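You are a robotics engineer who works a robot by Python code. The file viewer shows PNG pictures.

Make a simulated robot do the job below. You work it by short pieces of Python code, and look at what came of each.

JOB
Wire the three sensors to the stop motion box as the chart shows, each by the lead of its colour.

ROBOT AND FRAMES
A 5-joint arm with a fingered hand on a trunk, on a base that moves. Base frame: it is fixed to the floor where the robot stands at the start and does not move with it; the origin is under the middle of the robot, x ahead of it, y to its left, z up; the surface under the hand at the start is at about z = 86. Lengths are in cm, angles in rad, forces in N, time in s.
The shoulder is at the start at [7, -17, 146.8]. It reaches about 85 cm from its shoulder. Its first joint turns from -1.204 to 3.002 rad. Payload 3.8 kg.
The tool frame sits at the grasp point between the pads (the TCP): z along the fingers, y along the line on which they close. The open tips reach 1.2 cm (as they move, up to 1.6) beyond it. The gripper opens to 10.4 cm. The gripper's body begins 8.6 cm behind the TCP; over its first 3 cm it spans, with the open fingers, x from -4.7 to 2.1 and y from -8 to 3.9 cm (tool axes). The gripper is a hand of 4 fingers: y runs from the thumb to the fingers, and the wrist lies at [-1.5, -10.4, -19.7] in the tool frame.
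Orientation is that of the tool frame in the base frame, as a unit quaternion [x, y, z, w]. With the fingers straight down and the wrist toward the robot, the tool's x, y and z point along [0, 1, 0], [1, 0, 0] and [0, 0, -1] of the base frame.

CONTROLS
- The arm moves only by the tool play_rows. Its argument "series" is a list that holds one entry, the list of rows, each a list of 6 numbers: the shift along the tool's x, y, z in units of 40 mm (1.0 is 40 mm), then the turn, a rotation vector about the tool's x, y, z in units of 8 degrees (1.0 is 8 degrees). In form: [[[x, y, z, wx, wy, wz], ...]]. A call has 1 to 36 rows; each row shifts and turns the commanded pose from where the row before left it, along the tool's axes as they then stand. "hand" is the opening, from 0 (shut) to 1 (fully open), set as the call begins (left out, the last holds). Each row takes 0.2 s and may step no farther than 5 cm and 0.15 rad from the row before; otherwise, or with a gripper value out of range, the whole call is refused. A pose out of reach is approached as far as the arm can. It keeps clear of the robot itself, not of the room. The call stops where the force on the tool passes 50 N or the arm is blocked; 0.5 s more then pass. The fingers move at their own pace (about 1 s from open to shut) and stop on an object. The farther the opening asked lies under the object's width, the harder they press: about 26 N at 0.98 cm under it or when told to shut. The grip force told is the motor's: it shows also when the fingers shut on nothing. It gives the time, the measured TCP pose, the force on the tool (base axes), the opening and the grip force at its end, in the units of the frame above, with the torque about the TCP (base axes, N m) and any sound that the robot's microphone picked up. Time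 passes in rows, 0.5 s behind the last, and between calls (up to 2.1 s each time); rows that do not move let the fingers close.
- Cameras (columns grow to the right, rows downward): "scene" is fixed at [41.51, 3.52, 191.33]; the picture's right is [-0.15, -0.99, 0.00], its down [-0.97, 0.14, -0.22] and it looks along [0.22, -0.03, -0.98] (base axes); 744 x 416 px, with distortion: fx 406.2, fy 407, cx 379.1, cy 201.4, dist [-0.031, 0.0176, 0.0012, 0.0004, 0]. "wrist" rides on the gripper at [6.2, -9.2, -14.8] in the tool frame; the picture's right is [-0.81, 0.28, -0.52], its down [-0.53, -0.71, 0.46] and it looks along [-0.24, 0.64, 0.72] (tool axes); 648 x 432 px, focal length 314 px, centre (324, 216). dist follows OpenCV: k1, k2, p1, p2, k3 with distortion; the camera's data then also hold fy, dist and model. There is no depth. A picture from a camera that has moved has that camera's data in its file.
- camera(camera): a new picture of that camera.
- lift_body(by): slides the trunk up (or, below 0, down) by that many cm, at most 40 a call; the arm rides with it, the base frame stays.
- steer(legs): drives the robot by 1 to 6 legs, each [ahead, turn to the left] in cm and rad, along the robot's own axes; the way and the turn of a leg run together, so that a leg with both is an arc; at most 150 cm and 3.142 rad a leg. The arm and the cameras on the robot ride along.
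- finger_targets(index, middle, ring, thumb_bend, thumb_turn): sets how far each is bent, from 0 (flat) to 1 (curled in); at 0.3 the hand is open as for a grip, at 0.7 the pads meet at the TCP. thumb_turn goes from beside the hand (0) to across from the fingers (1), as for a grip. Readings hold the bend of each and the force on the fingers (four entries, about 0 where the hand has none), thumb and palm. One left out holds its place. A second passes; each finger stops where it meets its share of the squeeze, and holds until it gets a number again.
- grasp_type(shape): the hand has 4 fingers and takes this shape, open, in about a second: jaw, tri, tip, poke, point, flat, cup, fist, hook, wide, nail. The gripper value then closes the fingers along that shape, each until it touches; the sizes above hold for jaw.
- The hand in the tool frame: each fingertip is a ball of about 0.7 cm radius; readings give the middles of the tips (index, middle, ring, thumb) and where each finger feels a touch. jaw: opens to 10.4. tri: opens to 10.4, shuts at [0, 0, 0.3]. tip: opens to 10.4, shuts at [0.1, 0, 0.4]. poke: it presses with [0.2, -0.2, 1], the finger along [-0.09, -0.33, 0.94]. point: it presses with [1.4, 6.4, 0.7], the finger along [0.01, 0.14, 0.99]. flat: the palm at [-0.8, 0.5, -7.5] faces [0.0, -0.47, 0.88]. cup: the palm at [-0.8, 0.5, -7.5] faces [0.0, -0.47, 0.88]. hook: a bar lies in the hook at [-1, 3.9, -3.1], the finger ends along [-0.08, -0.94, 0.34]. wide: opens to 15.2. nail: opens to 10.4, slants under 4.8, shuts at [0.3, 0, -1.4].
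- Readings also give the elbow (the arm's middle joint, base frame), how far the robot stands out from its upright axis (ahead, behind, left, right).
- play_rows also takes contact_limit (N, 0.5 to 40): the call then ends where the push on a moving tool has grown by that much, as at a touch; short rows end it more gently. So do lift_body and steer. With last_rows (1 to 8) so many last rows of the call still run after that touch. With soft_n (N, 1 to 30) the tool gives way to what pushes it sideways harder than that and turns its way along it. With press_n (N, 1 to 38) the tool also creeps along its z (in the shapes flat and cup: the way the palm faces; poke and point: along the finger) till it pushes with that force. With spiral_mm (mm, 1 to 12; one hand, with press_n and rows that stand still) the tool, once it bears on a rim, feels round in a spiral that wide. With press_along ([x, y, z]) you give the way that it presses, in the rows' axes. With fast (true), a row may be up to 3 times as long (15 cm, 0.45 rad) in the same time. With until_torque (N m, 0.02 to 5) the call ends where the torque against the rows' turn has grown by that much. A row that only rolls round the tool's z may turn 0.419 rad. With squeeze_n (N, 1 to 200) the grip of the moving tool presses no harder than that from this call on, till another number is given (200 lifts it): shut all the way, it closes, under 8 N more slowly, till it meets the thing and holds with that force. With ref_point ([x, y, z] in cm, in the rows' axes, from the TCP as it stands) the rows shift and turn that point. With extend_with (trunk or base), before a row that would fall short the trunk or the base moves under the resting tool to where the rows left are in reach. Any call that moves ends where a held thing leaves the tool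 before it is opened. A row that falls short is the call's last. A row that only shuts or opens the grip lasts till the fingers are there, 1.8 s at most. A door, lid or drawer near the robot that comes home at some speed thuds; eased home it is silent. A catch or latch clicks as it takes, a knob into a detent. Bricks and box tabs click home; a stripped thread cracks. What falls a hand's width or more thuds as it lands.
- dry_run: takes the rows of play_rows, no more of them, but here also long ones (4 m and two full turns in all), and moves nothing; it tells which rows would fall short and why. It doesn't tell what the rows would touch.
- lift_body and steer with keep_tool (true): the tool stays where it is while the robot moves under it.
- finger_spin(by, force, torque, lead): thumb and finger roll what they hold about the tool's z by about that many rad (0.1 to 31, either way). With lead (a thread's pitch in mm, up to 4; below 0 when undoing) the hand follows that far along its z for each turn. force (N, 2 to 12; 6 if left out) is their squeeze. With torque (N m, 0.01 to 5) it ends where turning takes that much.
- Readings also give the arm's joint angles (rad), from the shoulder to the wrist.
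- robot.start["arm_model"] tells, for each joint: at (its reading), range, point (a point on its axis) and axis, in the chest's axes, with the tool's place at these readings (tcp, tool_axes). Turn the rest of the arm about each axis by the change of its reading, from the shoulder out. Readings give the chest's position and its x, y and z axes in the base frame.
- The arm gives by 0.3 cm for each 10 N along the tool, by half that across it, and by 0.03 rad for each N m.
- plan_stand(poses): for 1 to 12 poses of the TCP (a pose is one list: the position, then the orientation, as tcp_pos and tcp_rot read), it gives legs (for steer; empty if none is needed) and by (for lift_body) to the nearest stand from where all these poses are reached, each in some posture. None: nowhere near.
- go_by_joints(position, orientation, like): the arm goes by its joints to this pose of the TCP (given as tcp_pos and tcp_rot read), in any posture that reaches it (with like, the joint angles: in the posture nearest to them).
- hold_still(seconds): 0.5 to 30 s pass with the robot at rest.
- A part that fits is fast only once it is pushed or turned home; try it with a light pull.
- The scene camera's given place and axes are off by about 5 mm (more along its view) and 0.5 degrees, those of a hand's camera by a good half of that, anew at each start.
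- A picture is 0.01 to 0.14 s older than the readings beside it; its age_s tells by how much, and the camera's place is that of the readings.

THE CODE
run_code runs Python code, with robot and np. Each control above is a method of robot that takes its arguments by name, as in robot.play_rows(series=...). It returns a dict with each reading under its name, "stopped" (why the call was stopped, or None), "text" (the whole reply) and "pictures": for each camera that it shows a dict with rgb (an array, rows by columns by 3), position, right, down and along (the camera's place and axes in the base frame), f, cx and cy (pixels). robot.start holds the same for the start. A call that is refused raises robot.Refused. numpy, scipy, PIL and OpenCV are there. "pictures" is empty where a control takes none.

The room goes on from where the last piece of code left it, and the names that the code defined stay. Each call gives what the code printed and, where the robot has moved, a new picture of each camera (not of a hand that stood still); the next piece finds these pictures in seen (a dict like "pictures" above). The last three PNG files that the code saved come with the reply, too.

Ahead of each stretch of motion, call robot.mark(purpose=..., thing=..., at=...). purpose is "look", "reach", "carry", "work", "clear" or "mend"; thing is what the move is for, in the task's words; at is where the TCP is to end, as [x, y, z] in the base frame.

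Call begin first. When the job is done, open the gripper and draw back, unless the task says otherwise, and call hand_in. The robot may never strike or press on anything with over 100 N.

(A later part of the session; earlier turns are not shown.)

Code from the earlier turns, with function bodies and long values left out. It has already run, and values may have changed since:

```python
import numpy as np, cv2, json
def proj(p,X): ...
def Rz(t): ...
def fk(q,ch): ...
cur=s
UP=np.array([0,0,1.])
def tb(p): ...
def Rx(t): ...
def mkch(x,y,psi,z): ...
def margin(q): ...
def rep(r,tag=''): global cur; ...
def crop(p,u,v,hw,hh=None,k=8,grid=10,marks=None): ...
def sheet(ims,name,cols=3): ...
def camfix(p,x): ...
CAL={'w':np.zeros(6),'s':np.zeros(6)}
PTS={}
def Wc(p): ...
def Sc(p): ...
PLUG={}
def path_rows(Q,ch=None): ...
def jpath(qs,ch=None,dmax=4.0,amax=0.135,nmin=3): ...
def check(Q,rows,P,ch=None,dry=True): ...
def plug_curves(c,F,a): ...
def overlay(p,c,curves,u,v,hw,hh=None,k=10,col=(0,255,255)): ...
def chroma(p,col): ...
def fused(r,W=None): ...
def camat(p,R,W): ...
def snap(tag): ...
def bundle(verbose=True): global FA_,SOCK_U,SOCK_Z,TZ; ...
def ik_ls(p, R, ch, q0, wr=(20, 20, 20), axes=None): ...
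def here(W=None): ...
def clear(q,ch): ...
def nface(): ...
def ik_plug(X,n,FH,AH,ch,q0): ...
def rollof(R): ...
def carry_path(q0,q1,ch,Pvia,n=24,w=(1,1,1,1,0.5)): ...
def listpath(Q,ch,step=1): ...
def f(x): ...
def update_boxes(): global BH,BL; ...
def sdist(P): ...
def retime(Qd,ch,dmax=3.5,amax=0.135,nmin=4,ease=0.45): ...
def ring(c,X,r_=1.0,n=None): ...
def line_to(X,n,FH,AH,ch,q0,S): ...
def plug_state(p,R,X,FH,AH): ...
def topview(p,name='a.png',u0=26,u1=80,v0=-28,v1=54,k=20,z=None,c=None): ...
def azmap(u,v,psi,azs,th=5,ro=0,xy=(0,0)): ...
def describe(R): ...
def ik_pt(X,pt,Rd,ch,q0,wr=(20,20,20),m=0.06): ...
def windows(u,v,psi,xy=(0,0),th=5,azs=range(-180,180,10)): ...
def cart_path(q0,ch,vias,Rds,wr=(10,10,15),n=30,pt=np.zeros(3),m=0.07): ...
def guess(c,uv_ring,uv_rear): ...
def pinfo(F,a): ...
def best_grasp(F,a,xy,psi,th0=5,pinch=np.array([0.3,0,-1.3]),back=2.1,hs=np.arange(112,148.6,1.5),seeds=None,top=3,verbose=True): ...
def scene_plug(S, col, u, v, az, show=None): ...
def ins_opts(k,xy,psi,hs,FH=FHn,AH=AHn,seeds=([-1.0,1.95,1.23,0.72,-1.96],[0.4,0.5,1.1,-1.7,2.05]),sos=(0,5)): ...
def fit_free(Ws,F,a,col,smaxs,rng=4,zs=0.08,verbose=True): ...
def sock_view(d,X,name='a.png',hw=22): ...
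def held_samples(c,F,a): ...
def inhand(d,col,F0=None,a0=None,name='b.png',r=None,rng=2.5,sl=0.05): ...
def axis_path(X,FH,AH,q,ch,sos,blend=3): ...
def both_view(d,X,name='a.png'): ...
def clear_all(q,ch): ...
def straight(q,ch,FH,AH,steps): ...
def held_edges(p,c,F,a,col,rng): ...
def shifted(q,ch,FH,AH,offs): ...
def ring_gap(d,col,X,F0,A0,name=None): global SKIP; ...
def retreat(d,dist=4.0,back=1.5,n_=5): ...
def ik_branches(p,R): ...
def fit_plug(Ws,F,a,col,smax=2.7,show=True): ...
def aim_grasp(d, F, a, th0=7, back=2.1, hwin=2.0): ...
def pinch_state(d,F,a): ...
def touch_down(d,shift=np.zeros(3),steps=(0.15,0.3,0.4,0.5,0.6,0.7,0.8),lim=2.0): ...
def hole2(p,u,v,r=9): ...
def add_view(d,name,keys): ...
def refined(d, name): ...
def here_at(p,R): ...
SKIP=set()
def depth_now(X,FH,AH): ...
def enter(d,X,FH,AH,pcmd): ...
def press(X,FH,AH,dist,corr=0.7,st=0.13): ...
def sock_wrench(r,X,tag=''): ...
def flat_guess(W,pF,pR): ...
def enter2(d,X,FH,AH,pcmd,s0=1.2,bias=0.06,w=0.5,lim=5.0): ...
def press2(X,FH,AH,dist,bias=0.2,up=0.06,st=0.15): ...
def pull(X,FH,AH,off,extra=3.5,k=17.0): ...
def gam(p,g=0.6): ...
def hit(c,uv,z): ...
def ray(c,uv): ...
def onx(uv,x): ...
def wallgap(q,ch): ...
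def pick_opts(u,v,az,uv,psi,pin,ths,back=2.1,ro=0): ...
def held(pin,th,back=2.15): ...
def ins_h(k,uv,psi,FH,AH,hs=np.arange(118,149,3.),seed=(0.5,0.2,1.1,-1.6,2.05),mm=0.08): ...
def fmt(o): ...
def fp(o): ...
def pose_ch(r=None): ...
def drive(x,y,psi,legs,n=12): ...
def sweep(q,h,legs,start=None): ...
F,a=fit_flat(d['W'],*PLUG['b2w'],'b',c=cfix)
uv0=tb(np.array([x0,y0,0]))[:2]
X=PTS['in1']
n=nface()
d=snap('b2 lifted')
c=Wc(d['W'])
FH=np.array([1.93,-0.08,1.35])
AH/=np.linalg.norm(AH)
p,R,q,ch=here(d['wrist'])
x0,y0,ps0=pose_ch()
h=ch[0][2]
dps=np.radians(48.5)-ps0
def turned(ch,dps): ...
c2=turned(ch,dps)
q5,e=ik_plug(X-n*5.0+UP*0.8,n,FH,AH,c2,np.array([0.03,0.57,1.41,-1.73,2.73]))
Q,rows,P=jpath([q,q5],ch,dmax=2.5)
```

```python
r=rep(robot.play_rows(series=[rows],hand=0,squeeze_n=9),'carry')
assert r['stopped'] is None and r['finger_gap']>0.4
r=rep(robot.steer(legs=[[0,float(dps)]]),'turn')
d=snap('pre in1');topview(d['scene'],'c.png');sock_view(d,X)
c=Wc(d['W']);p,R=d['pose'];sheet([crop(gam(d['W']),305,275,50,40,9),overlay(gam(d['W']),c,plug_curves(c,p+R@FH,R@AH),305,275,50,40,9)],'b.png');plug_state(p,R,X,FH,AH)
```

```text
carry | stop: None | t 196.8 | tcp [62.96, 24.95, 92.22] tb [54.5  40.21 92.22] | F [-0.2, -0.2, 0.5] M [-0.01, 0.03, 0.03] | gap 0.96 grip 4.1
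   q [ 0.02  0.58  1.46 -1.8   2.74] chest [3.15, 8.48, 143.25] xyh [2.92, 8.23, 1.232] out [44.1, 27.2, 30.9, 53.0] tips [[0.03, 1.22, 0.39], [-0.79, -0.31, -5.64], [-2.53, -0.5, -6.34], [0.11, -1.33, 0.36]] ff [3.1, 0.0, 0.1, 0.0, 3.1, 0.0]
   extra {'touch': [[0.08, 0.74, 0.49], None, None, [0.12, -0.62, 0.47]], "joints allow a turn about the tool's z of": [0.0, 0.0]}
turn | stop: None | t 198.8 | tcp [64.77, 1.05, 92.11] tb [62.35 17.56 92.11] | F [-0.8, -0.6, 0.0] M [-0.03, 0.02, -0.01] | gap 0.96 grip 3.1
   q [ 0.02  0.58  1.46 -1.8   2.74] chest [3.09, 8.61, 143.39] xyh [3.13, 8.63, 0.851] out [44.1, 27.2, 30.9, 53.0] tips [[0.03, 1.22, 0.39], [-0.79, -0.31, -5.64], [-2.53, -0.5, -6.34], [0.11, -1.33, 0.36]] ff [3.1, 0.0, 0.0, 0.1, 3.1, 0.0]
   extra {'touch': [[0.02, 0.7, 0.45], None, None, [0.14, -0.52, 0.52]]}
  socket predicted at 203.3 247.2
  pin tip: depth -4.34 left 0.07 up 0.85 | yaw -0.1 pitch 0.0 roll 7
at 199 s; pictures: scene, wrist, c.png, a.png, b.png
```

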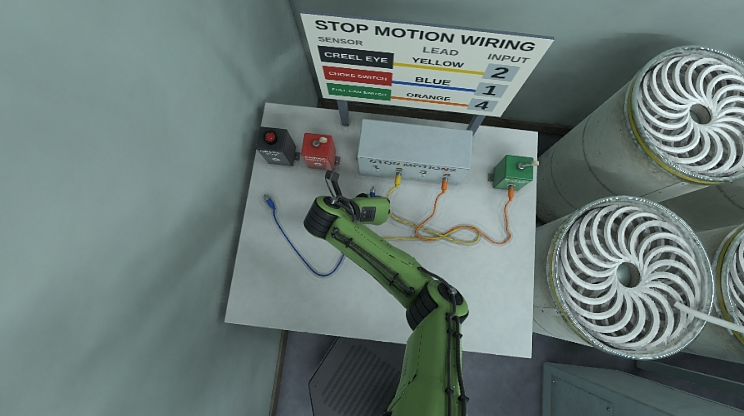

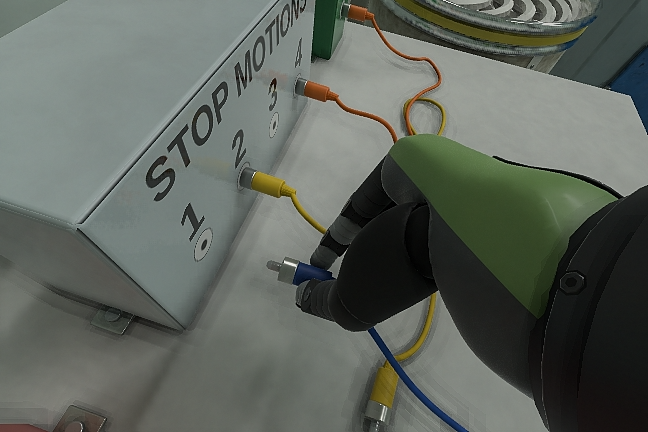

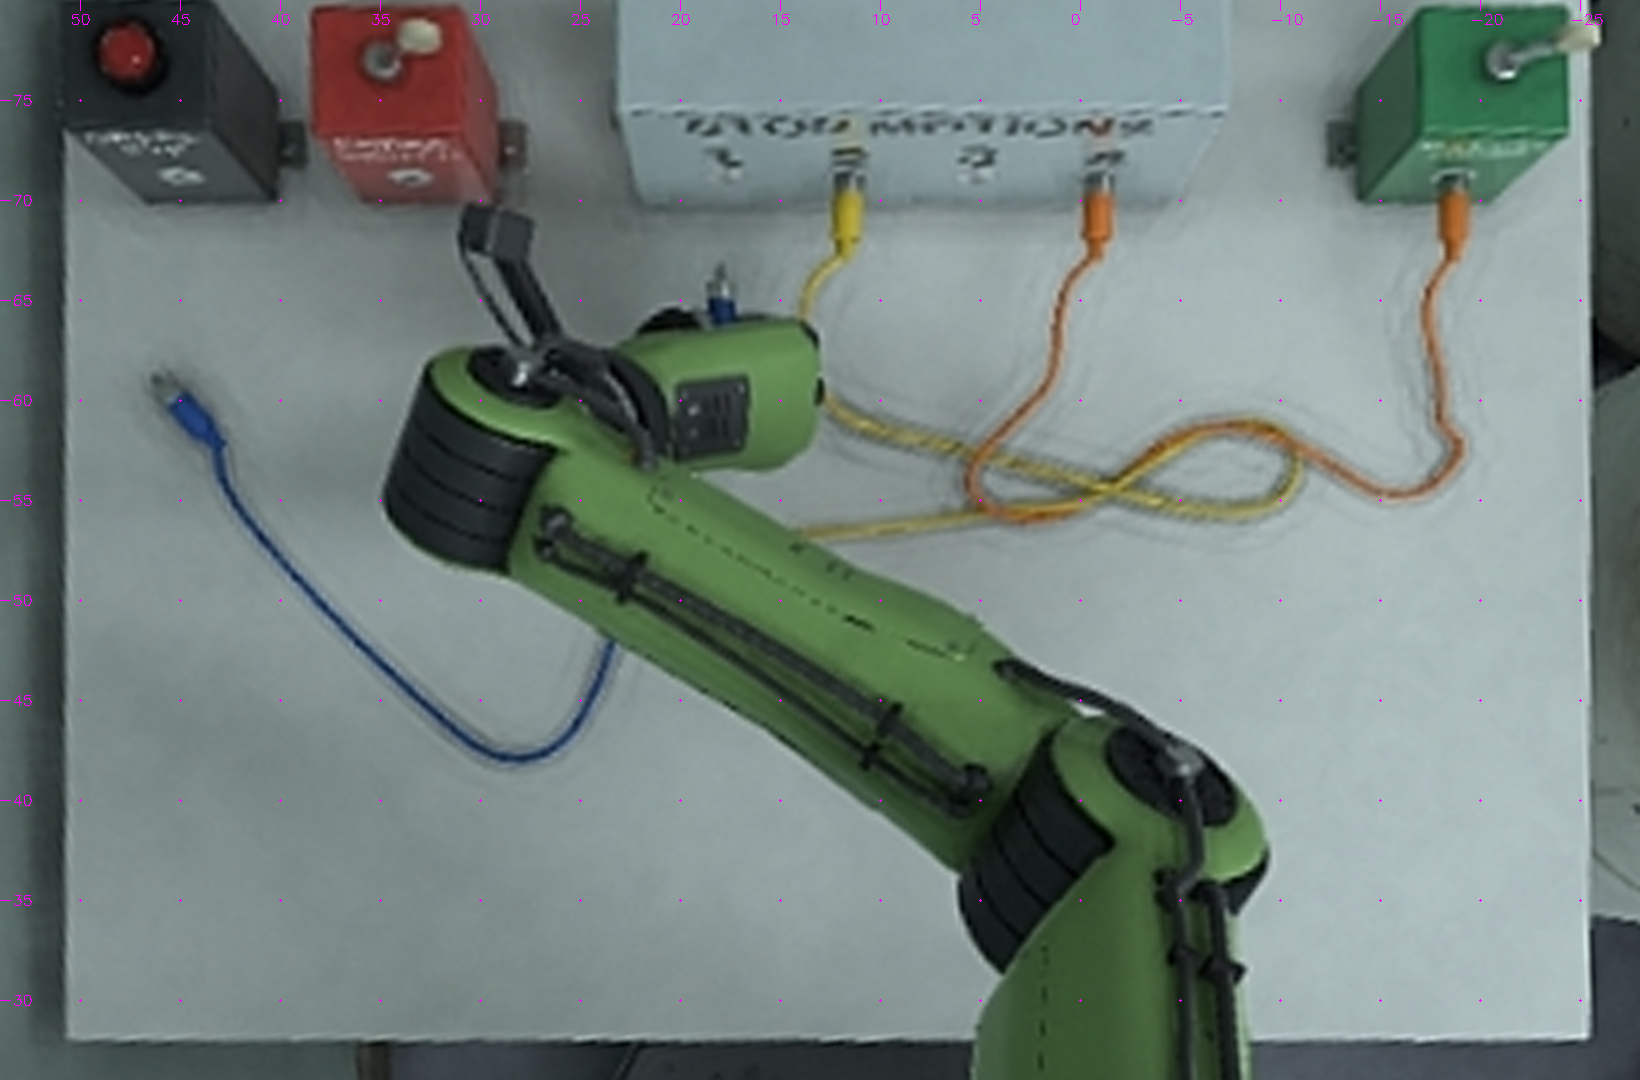

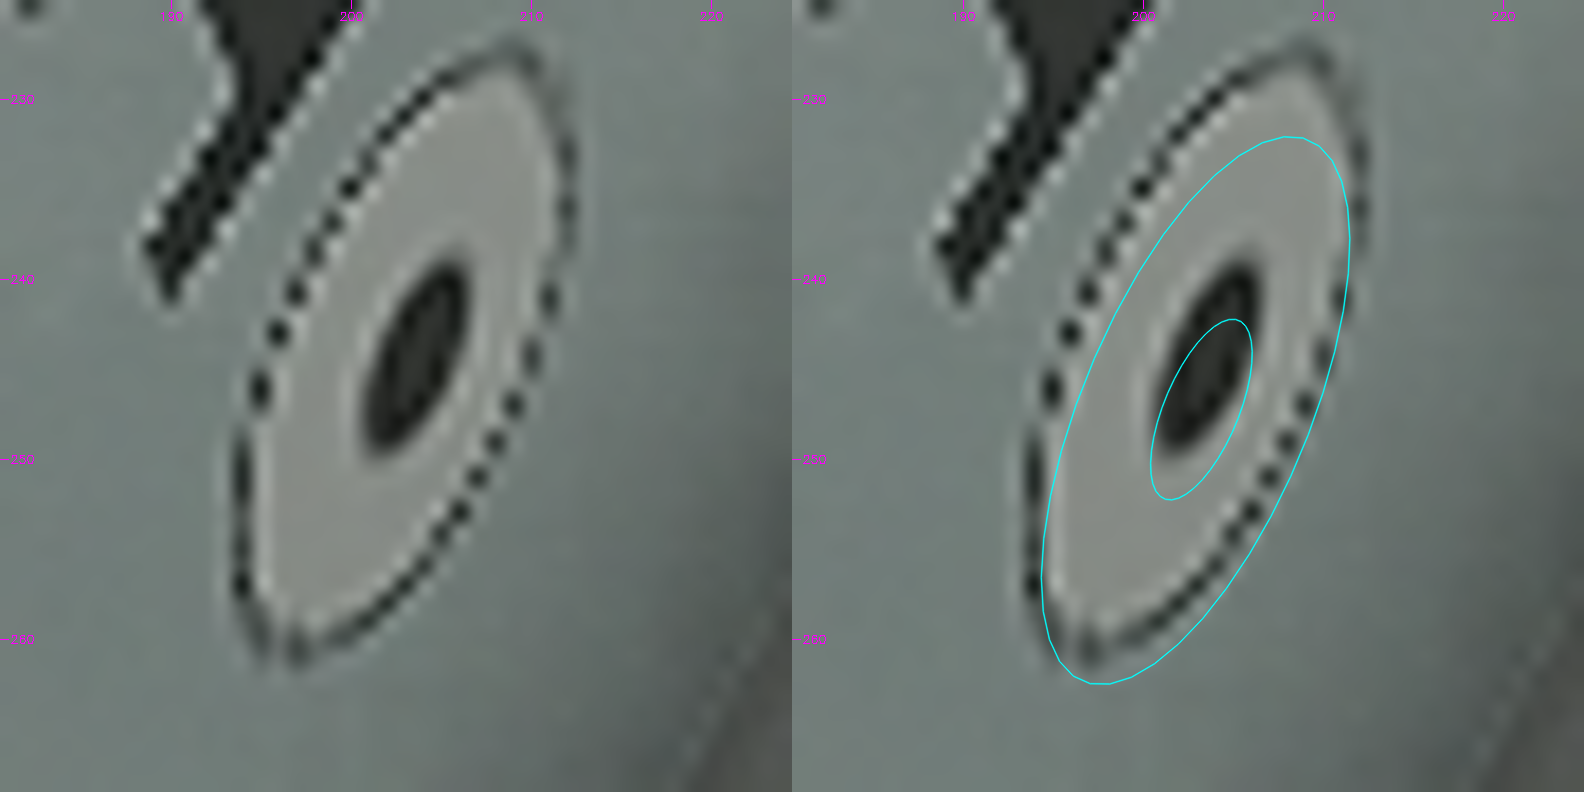

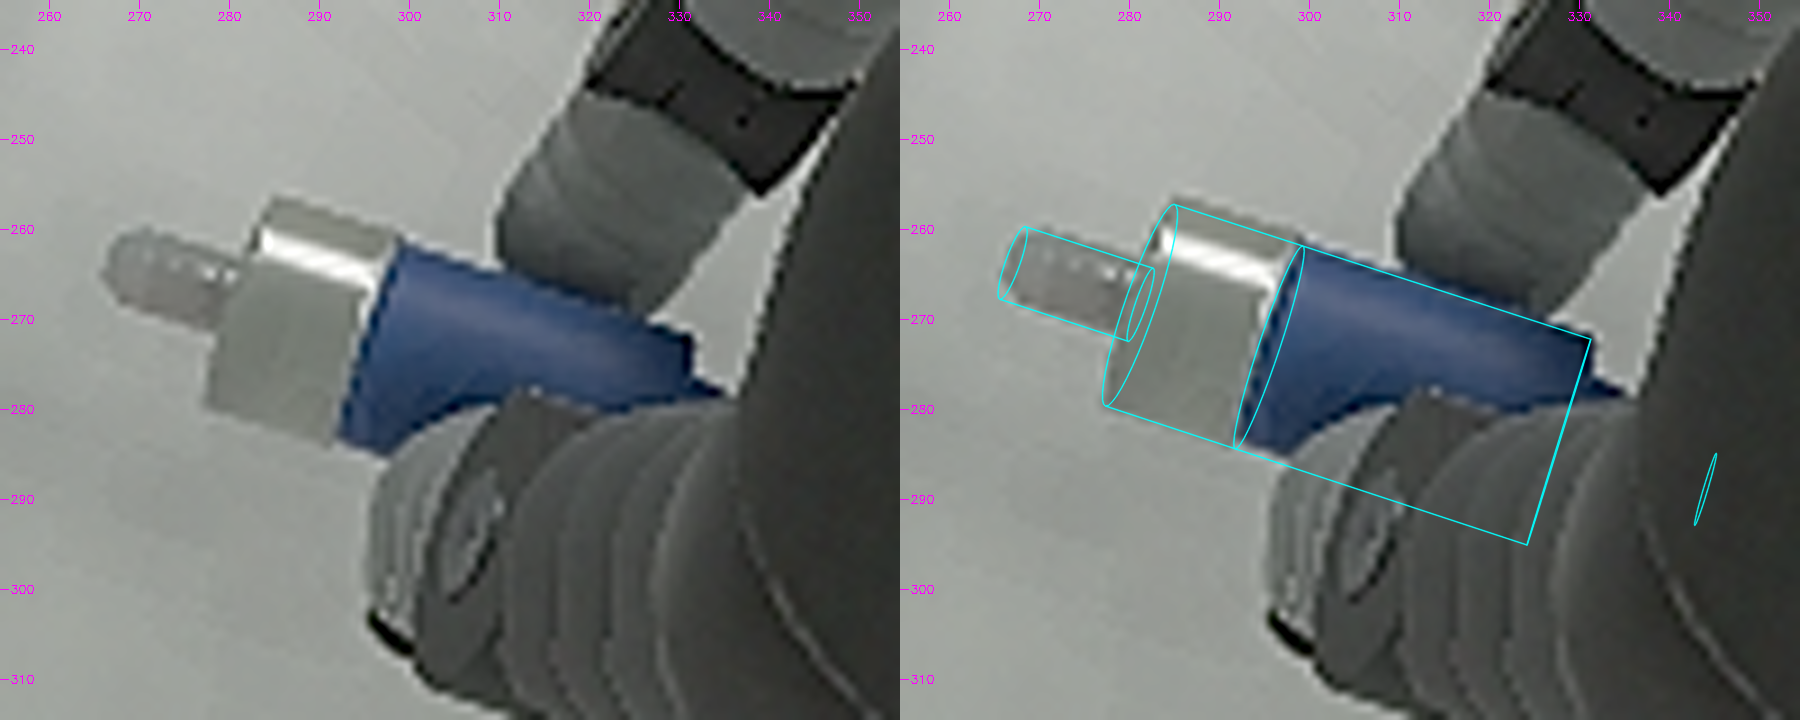

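```python
X0=PTS['in1'].copy();add_view(d,'pre1',['in1','in3']);X=PTS['in1'];print(tb(X0),tb(X))
def inhand_tip(d,col,F0,A0,name='b.png'):
    global SKIP
    S=held_samples(camfix(camat(np.zeros(3),np.eye(3),d['wrist']),CAL['w']),F0,A0)
    SKIP={i for i in range(2,18) if S[i][2][1]<0}
    try: return inhand(d,col,F0,A0,name=name)
    finally: SKIP=set()
Fn,An=inhand_tip(d,'b',FH,AH)
p,R,q,ch=here_at(*refined(d,'pre1'));print(p-d['pose'][0]);plug_state(p,R,X,FH,AH);plug_state(p,R,X,Fn,An)
cs_=Sc(d['scene']);uv=proj(cs_,p+R@FH)[0];sheet([overlay(d['scene'],cs_,plug_curves(cs_,p+R@FH,R@AH),*uv,14,14,30),crop(d['scene'],*uv,14,14,30)],'a.png')
```

```text
in1 [203.28 247.25] [203.7 244.3]
   in3 [274.03 127.27] [273.9 124.9]
wrist [ 0.17 -0.03 -0.02] [-0.15 -0.04 -0.23] sd [0.04 0.05 0.06] [0.09 0.08 0.08]
scene [0.13 0.06 0.22] [ 0.06  0.38 -0.06]
table z 86.12 sock z 90.99 u 69.91 ang -14.77 sd [0.06 0.06 0.04] cost 30.3 341
big [('tool', 2, [0.3, 1.4]), ('tool', 6, [-1.8, -1.4]), ('W0', 'greenBL', [0.5, 1.7]), ('W1', 'greenBL', [-1.0, -1.3])]
[-0.   0.1  0.  -0.   0.   0. ]
[69.92 17.65 90.95] [69.9 17.6 91. ]
  in hand F [ 1.96 -0.09  1.29] tip [ 2.8  -0.13  1.62] yaw -2.7 pitch 21.1 n 37 cost 11.3 db 0.06 pinch back 2.07 off [ 0.05  0.01 -0.12]
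[-0.01  0.1  -0.06]
  pin tip: depth -4.36 left 0.22 up 0.74 | yaw -0.1 pitch -0.0 roll 7
  pin tip: depth -4.36 left 0.24 up 0.86 | yaw 1.5 pitch 3.4 roll 7
at 199 s; pictures: b.png, a.png
```

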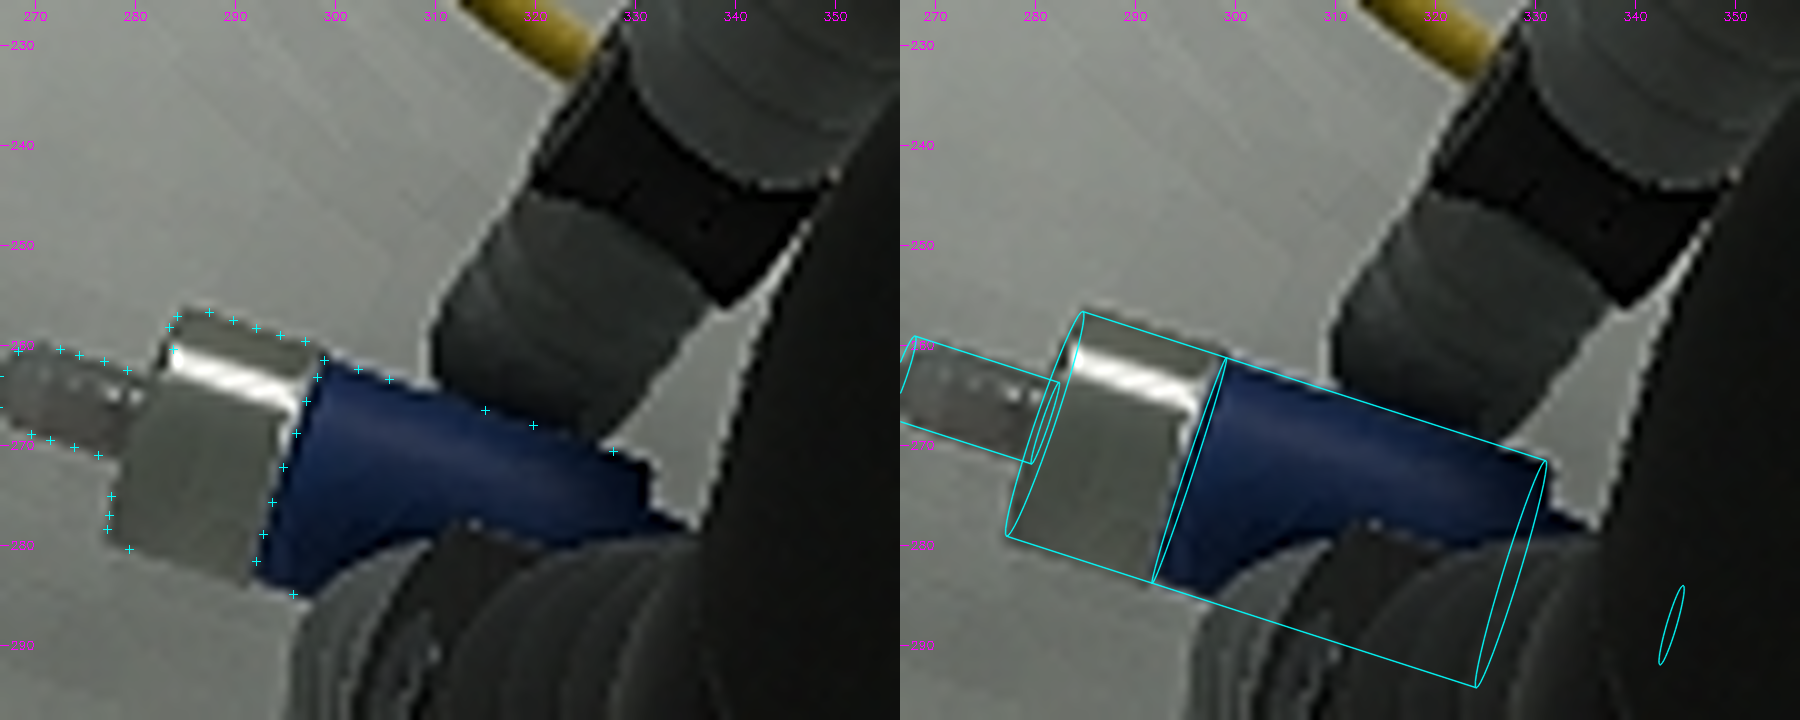

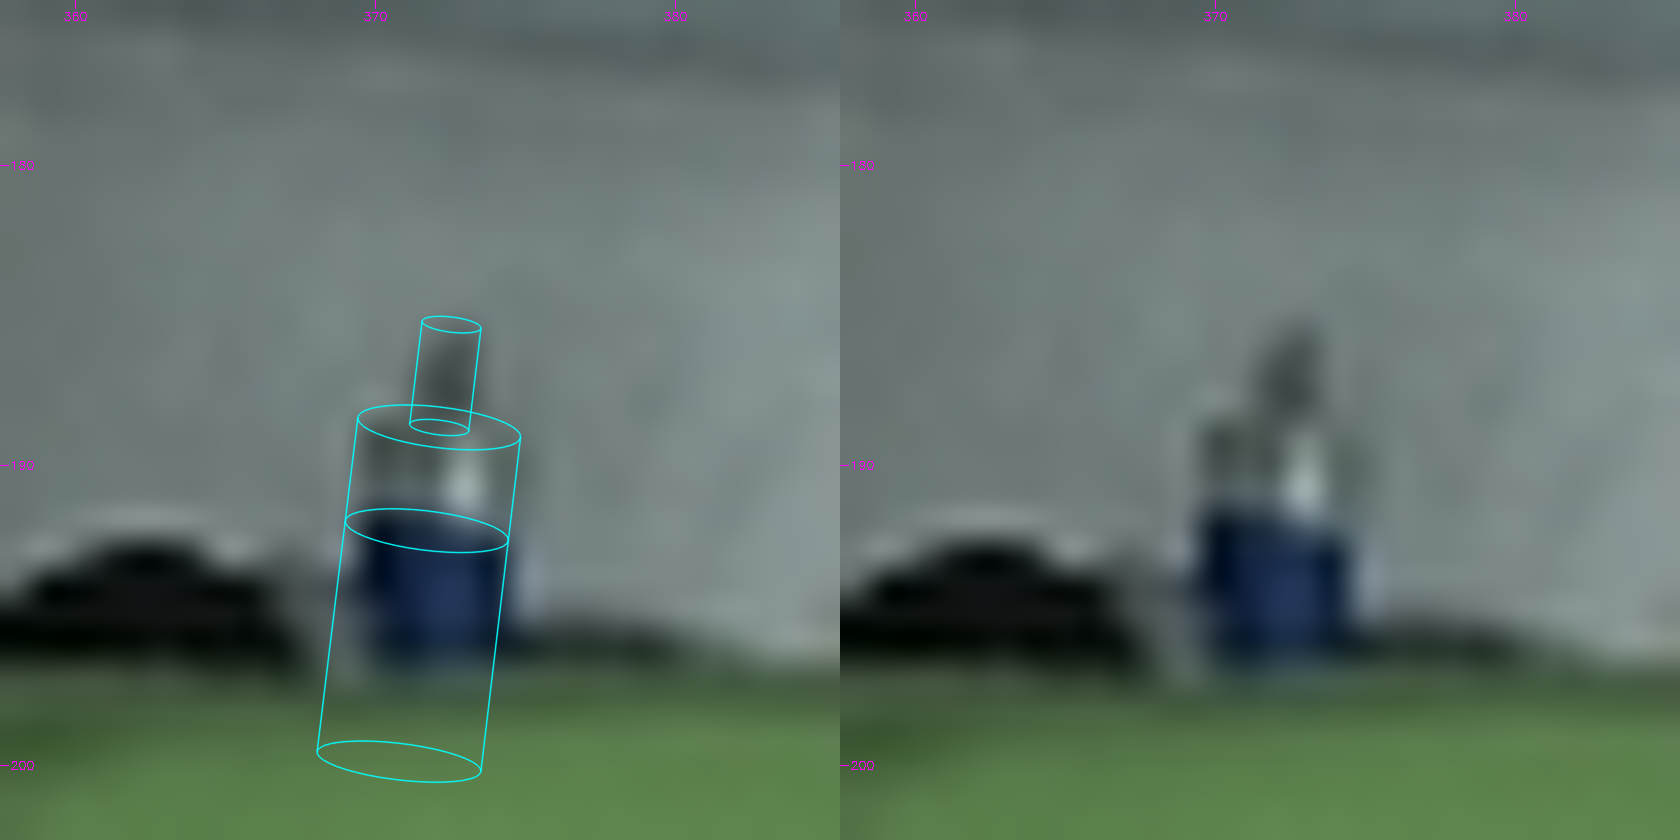

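```python
FH=np.array([1.94,-0.07,1.33]);AH=np.array([1,-0.025,np.tan(np.radians(23))]);AH/=np.linalg.norm(AH)
Q=axis_path(X,FH,AH,q,ch,[4.8,3.9,3.0,2.2,1.6],blend=4);rows,P=path_rows(Q,ch);check(Q,rows,P,ch)
robot.mark(purpose='carry',thing='blue lead plug to input 1',at=list(np.round(P[-1][0],2)))
r=rep(robot.play_rows(series=[rows],hand=0,squeeze_n=13),'align');pcmd=P[-1][0]
d=snap('in1 1.6');Fn,An=inhand_tip(d,'b',FH,AH);plug_state(*d['pose'],X,Fn,An);both_view(d,X);print(pcmd-d['pose'][0])
```

```text
rows 5 max [0.94 0.01] min clear (3.11, 6) min margin 0.21 tcp z min 91.5
every row is in reach
align | stop: None | t 200.2 | tcp [68.19, 0.07, 91.4] tb [65.91 17.49 91.4 ] | F [0.0, -0.8, -0.9] M [-0.03, 0.01, -0.01] | gap 0.91 grip 5.6
   q [ 0.13  0.6   1.26 -1.72  2.67] chest [3.09, 8.6, 143.29] xyh [3.12, 8.63, 0.851] out [46.1, 27.2, 30.9, 56.3] tips [[0.16, 1.12, 0.39], [-0.78, -0.2, -5.78], [-2.49, -0.4, -6.53], [0.18, -1.22, 0.27]] ff [4.7, 0.0, 0.0, 0.1, 4.7, 0.0]
   extra {'touch': [[0.05, 0.7, 0.57], None, None, [0.04, -0.68, 0.49]], "joints allow a turn about the tool's z of": [0.0, 0.0]}
  in hand F [2.   0.02 1.29] tip [2.84 0.05 1.61] yaw 1.7 pitch 20.6 n 37 cost 10.4 db 0.03 pinch back 2.08 off [ 0.05  0.02 -0.13]
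  pin tip: depth -0.69 left -0.14 up 0.05 | yaw -3.0 pitch 2.1 roll 6
[ 0.03 -0.    0.03]
at 200 s; pictures: scene, wrist, b.png, a.png
```

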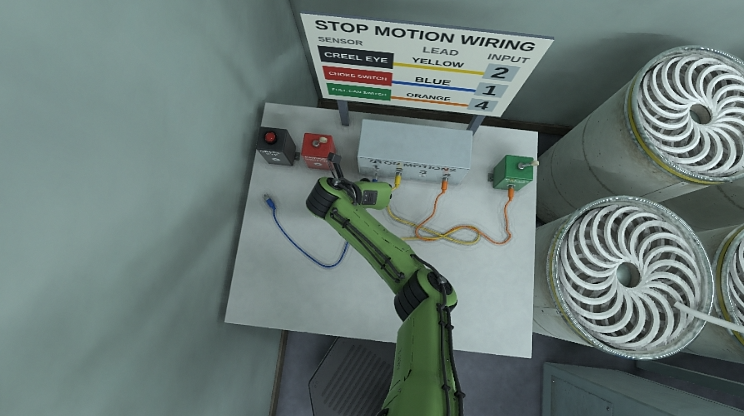

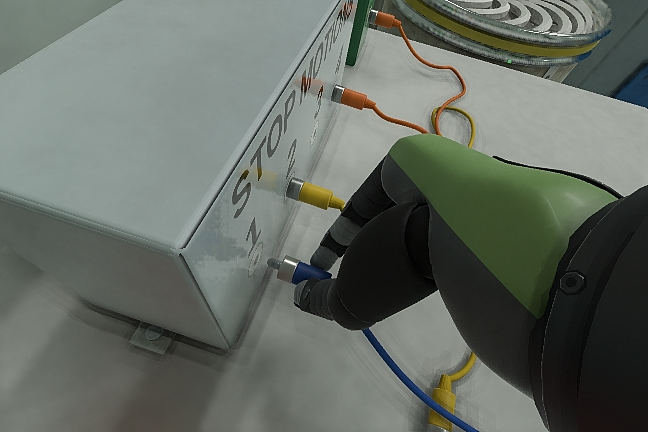

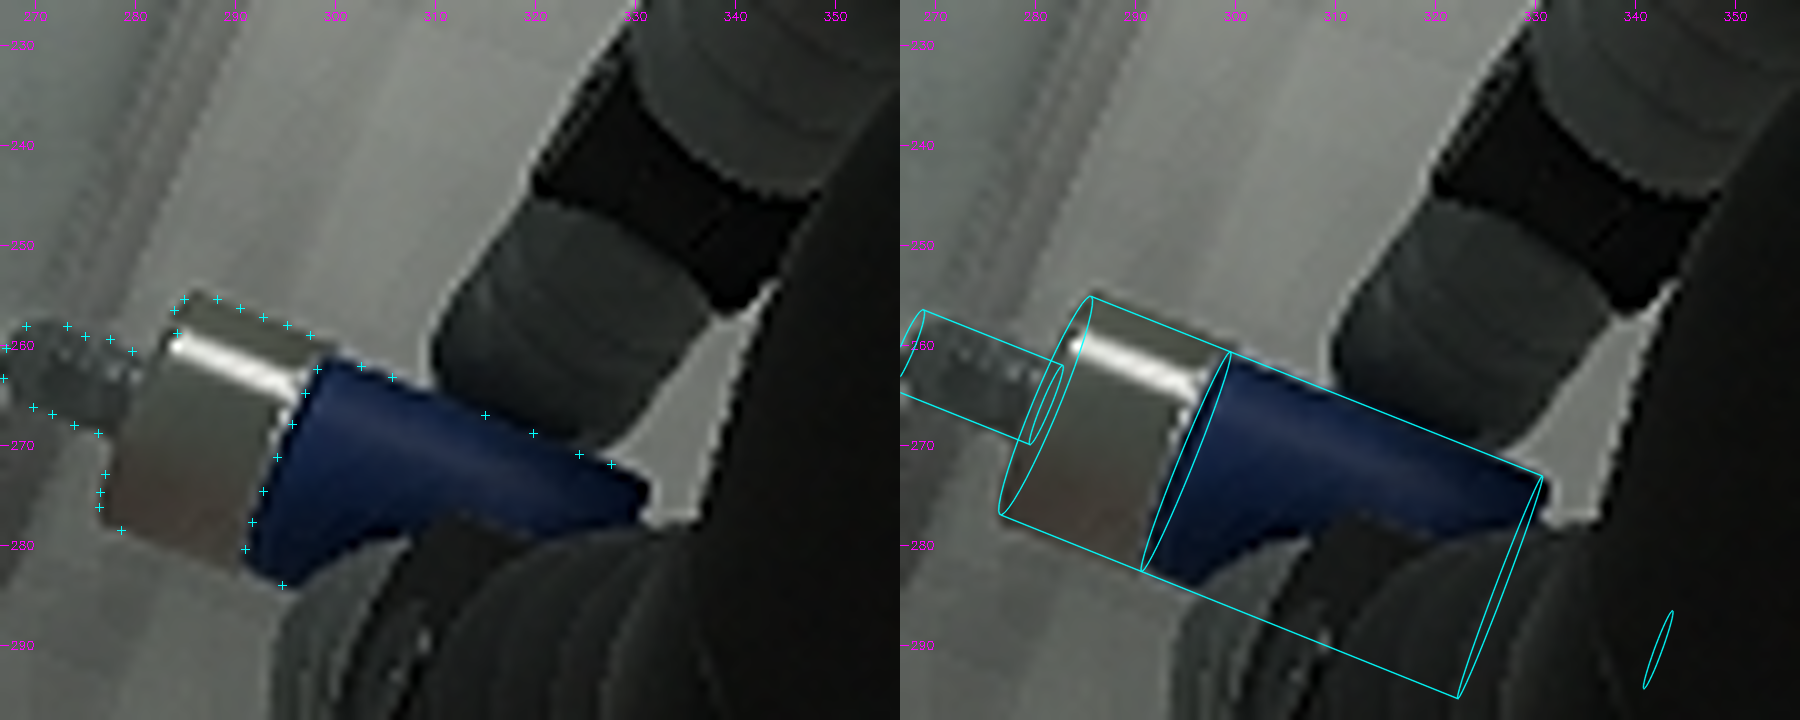

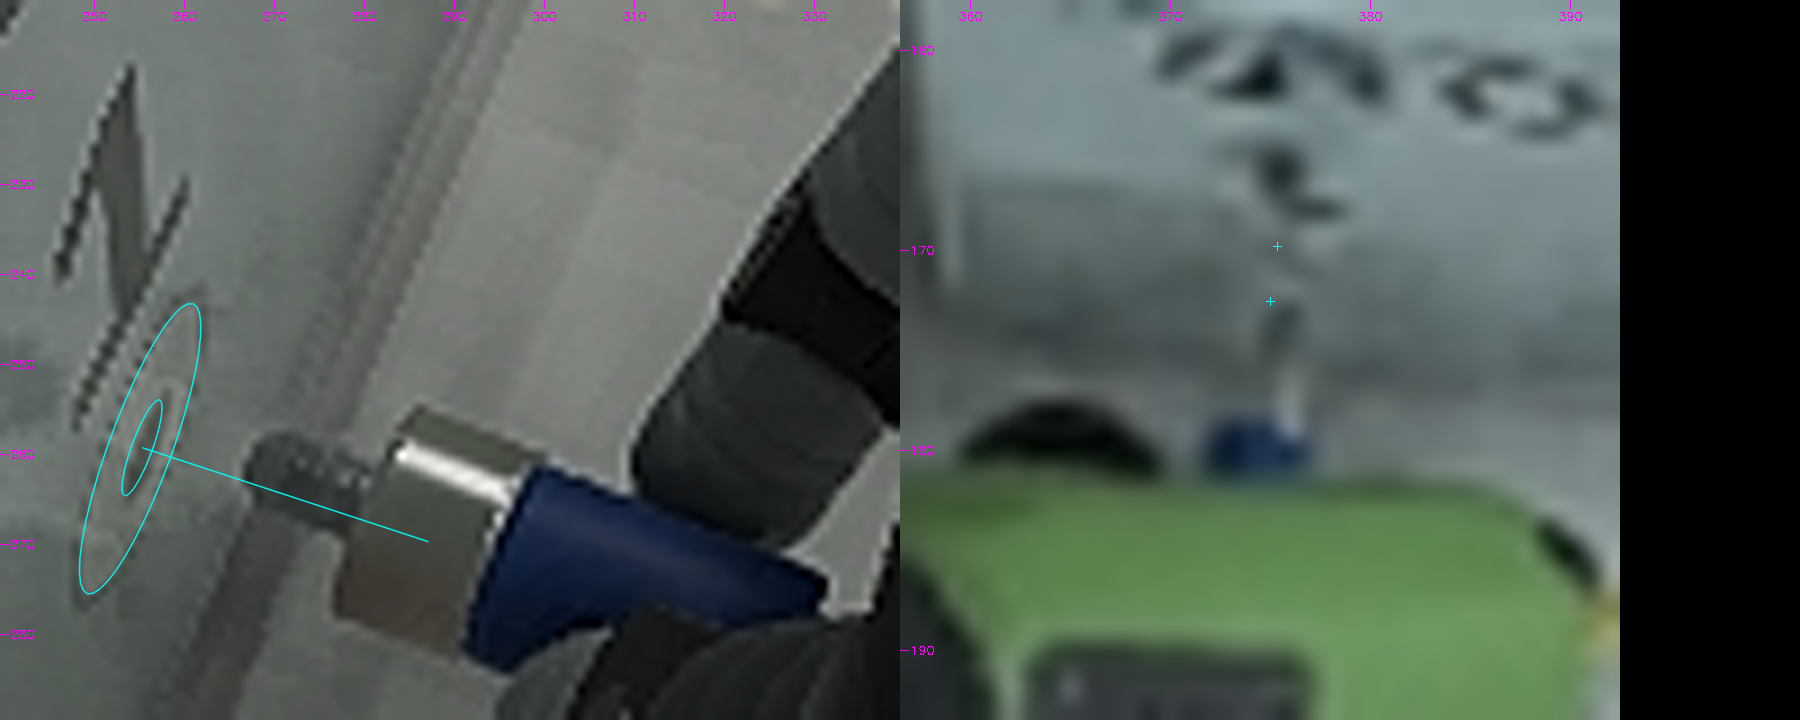

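```python
FH=np.array([1.99,0.03,1.32]);AH=np.array([1,0.03,np.tan(np.radians(22))]);AH/=np.linalg.norm(AH)
p,R,q,ch=here(d['wrist']);ch=(ch[0]+0.5*(pcmd-p),ch[1])
Q=axis_path(X,FH,AH,q,ch,[1.45,1.28,1.12]+list(np.arange(0.97,-0.2,-0.15)),blend=3);rows,P=path_rows(Q,ch)
robot.mark(purpose='work',thing='press the blue plug into input 1',at=list(np.round(p+n*1.6,2)))
r=rep(robot.play_rows(series=[rows],contact_limit=3.5,squeeze_n=17),'enter');depth_now(X,FH,AH);sock_wrench(cur,X)
d=snap('in1 enter');both_view(d,X)
```

```text
enter | stop: stopped in row 9: the force on the tool changed by as much as was asked; the commanded pose now lies on the row's line, as far along as the tool got | t 202.6 | tcp [69.28, -0.2, 91.38] tb [67.03 17.5  91.38] | F [0.3, 0.5, 0.7] M [0.0, -0.02, -0.01] | gap 0.91 grip 15.5
   q [ 0.14  0.61  1.23 -1.68  2.61] chest [3.07, 8.57, 143.3] xyh [3.12, 8.63, 0.851] out [46.6, 27.2, 30.9, 57.3] tips [[0.08, 1.01, 0.34], [-0.79, -0.19, -5.9], [-2.5, -0.46, -6.6], [0.09, -1.11, 0.28]] ff [13.2, 0.0, 0.0, 0.1, 13.4, 0.0]
   extra {'touch': [[-0.08, 0.57, 0.54], None, None, [-0.05, -0.65, 0.41]], "joints allow a turn about the tool's z of": [0.0, 0.0], 'stopped in row 9': "the force on the tool changed by as much as was asked; the commanded pose now lies on the row's line, as far along as the tool got"}
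   depth 0.33 left -0.04 up -0.06 | force axial 0.2 left 0.6 up 0.7 heard None
 F n,l,z [0.2 0.6 0.7] Msock n,l,z [ 0.    0.   -0.03] | tool F [ 0.4 -0.6 -0.5] M [-0.01  0.    0.03]
at 204 s; pictures: scene, wrist, a.png
```

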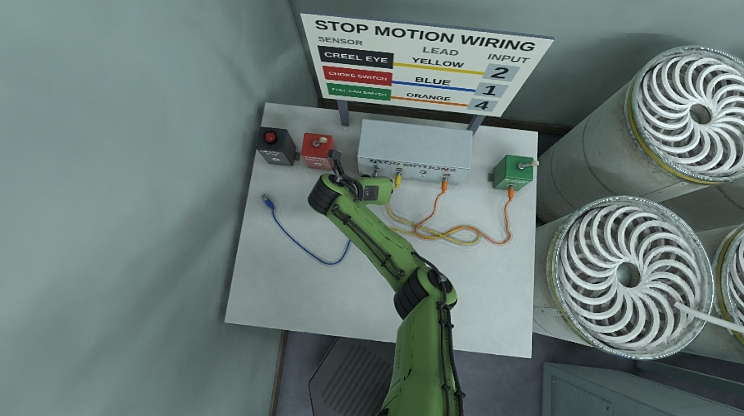

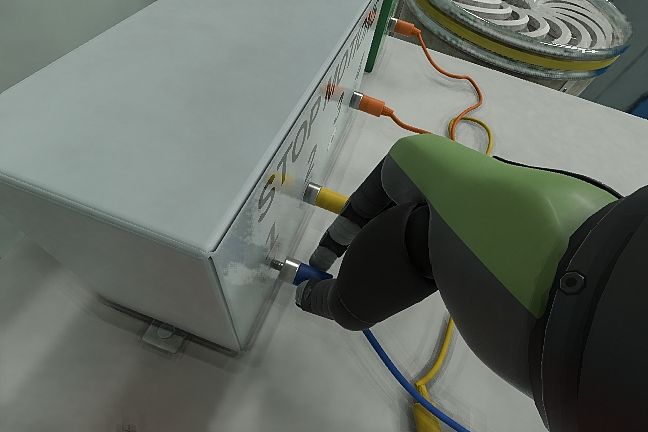

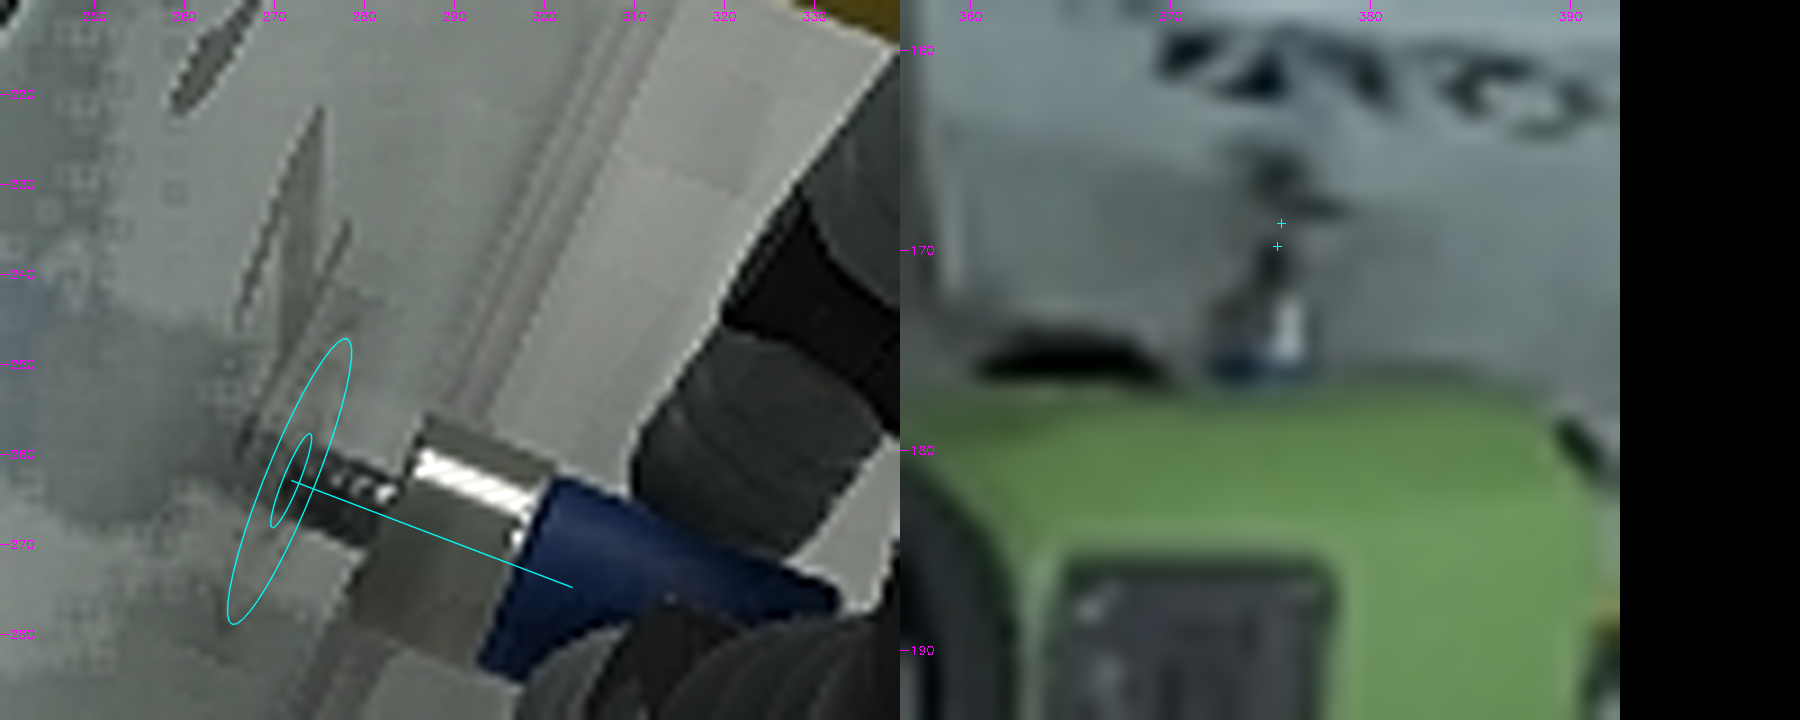

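```python
off=press2(X,FH,AH,1.5,bias=0.14,up=0.1)
d=snap('in1 press');both_view(d,X)
```

```text
margin 0.36
press | stop: None | t 209.2 | tcp [69.99, -0.3, 91.67] tb [67.74 17.59 91.67] | F [-10.8, 2.0, 1.7] M [-0.04, 0.03, 0.02] | gap 0.84 grip 17.2
   q [ 0.18  0.62  1.18 -1.66  2.59] chest [2.74, 8.61, 143.3] xyh [3.12, 8.63, 0.851] out [47.1, 27.2, 30.9, 58.2] tips [[0.24, 0.96, 0.39], [-0.79, -0.19, -5.9], [-2.5, -0.46, -6.6], [0.18, -1.14, 0.29]] ff [15.6, 0.0, 0.1, 0.0, 14.8, 0.1]
   extra {'mean force': [-11.89, 2.65, 1.78], 'touch': [[0.2, 0.52, 0.39], None, None, [0.1, -0.56, 0.42]], "joints allow a turn about the tool's z of": [0.0, 0.0], 'heard': 'snap'}
   depth 1.06 left -0.01 up 0.15 | force axial -12.2 left -0.5 up 1.8 heard snap
 F n,l,z [-12.2  -0.5   1.8] Msock n,l,z [-0.04 -0.03  0.03] | tool F [-10.6   0.   -6.2] M [-0.03  0.02 -0.04]
at 209 s; pictures: scene, wrist, a.png
```

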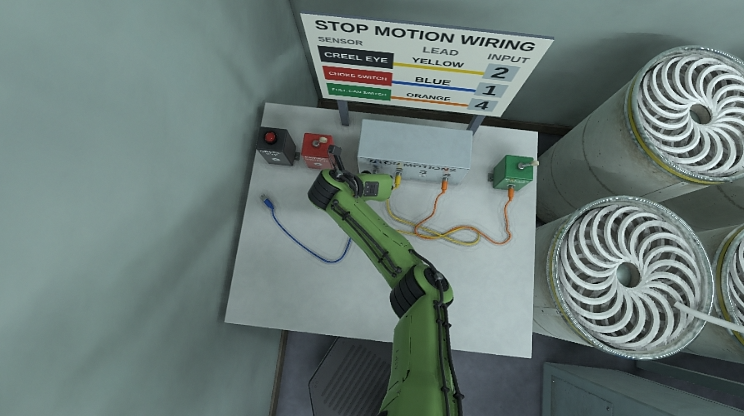

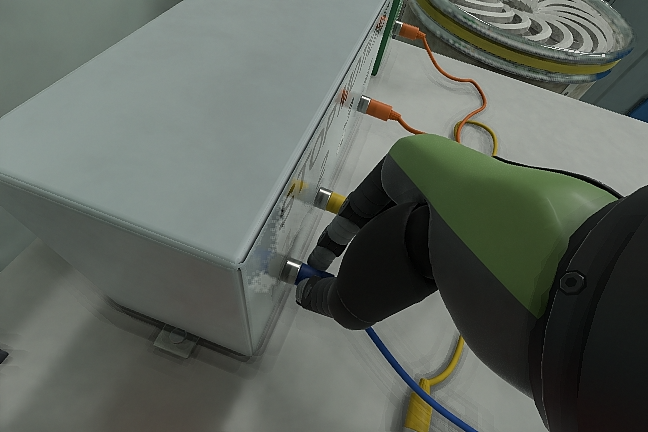

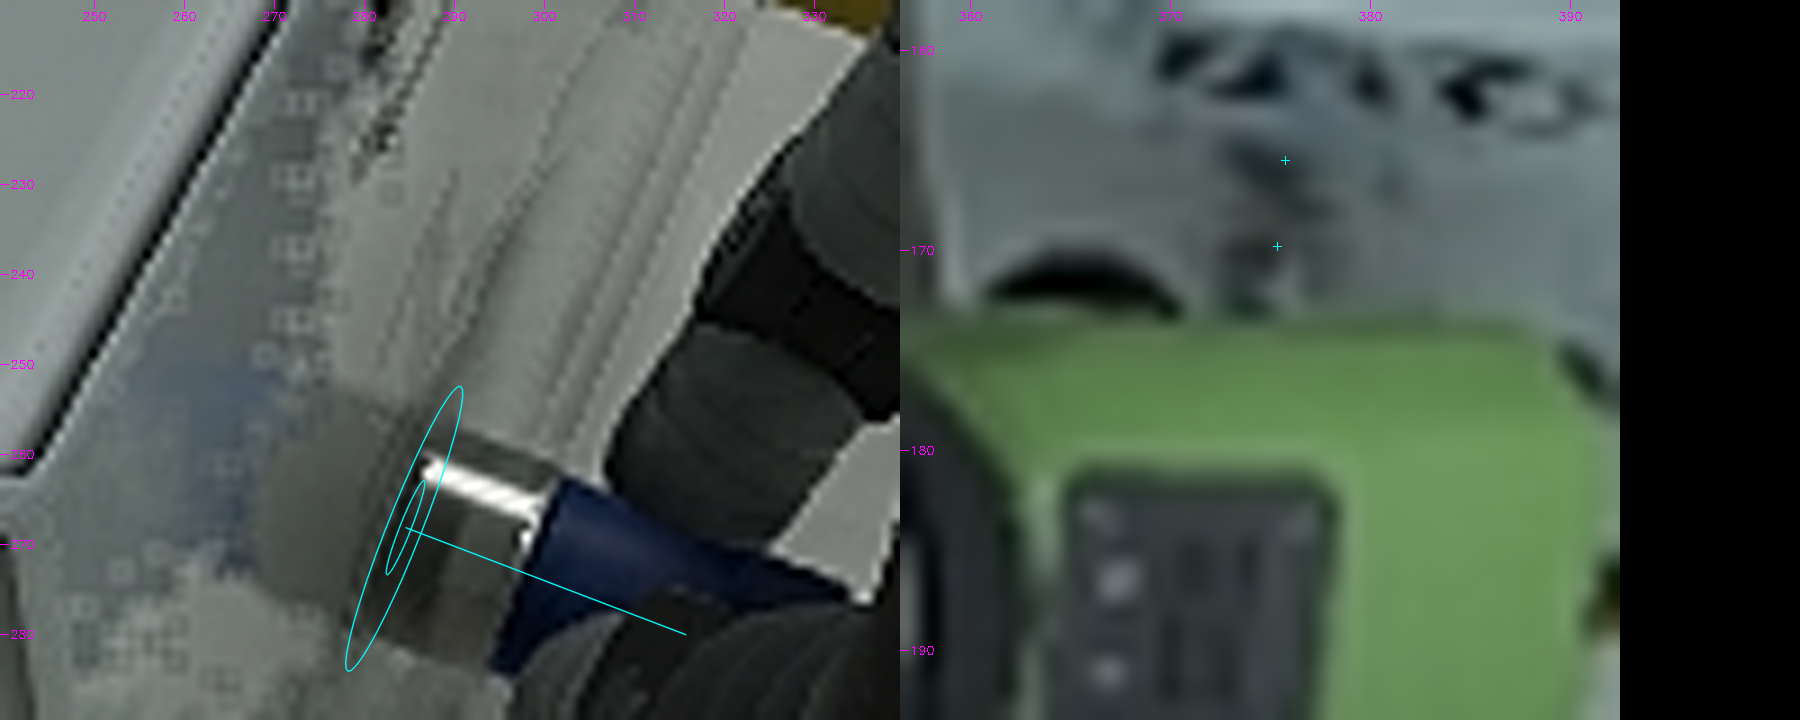

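```python
robot.mark(purpose='work',thing='light pull on the blue plug in input 1',at=list(np.round(d['pose'][0]-n*0.2,2)))
pull(X,FH,AH,off,extra=3.5,k=14.5);d=snap('in1 pull');topview(d['scene'])
PLUG['b1']=scene_plug(d['scene'],'b',59.8,45,43)
```

```text
pull | stop: None | t 210.9 | tcp [69.68, -0.32, 91.5] tb [67.45 17.49 91.5 ] | F [2.0, 1.6, 1.3] M [0.03, 0.01, 0.04] | gap 0.89 grip 17.7
   q [ 0.15  0.62  1.22 -1.67  2.6 ] chest [3.18, 8.65, 143.25] xyh [3.13, 8.63, 0.851] out [46.8, 27.2, 30.9, 57.8] tips [[0.26, 0.98, 0.34], [-0.79, -0.19, -5.9], [-2.5, -0.46, -6.6], [0.48, -1.1, 0.32]] ff [12.0, 0.0, 0.1, 0.0, 12.3, 0.1]
   extra {'mean force': [2.53, -0.02, 1.61], 'touch': [[0.21, 0.55, 0.43], None, None, [0.31, -0.67, 0.5]], "joints allow a turn about the tool's z of": [0.0, 0.0]}
   depth 0.82 left -0.02 up 0.02 | force axial 2.5 left 0.6 up 1.6 heard None
  scene centre [59.34 45.39] az 50.8 misfit 0.01
at 211 s; pictures: scene, wrist, a.png
```

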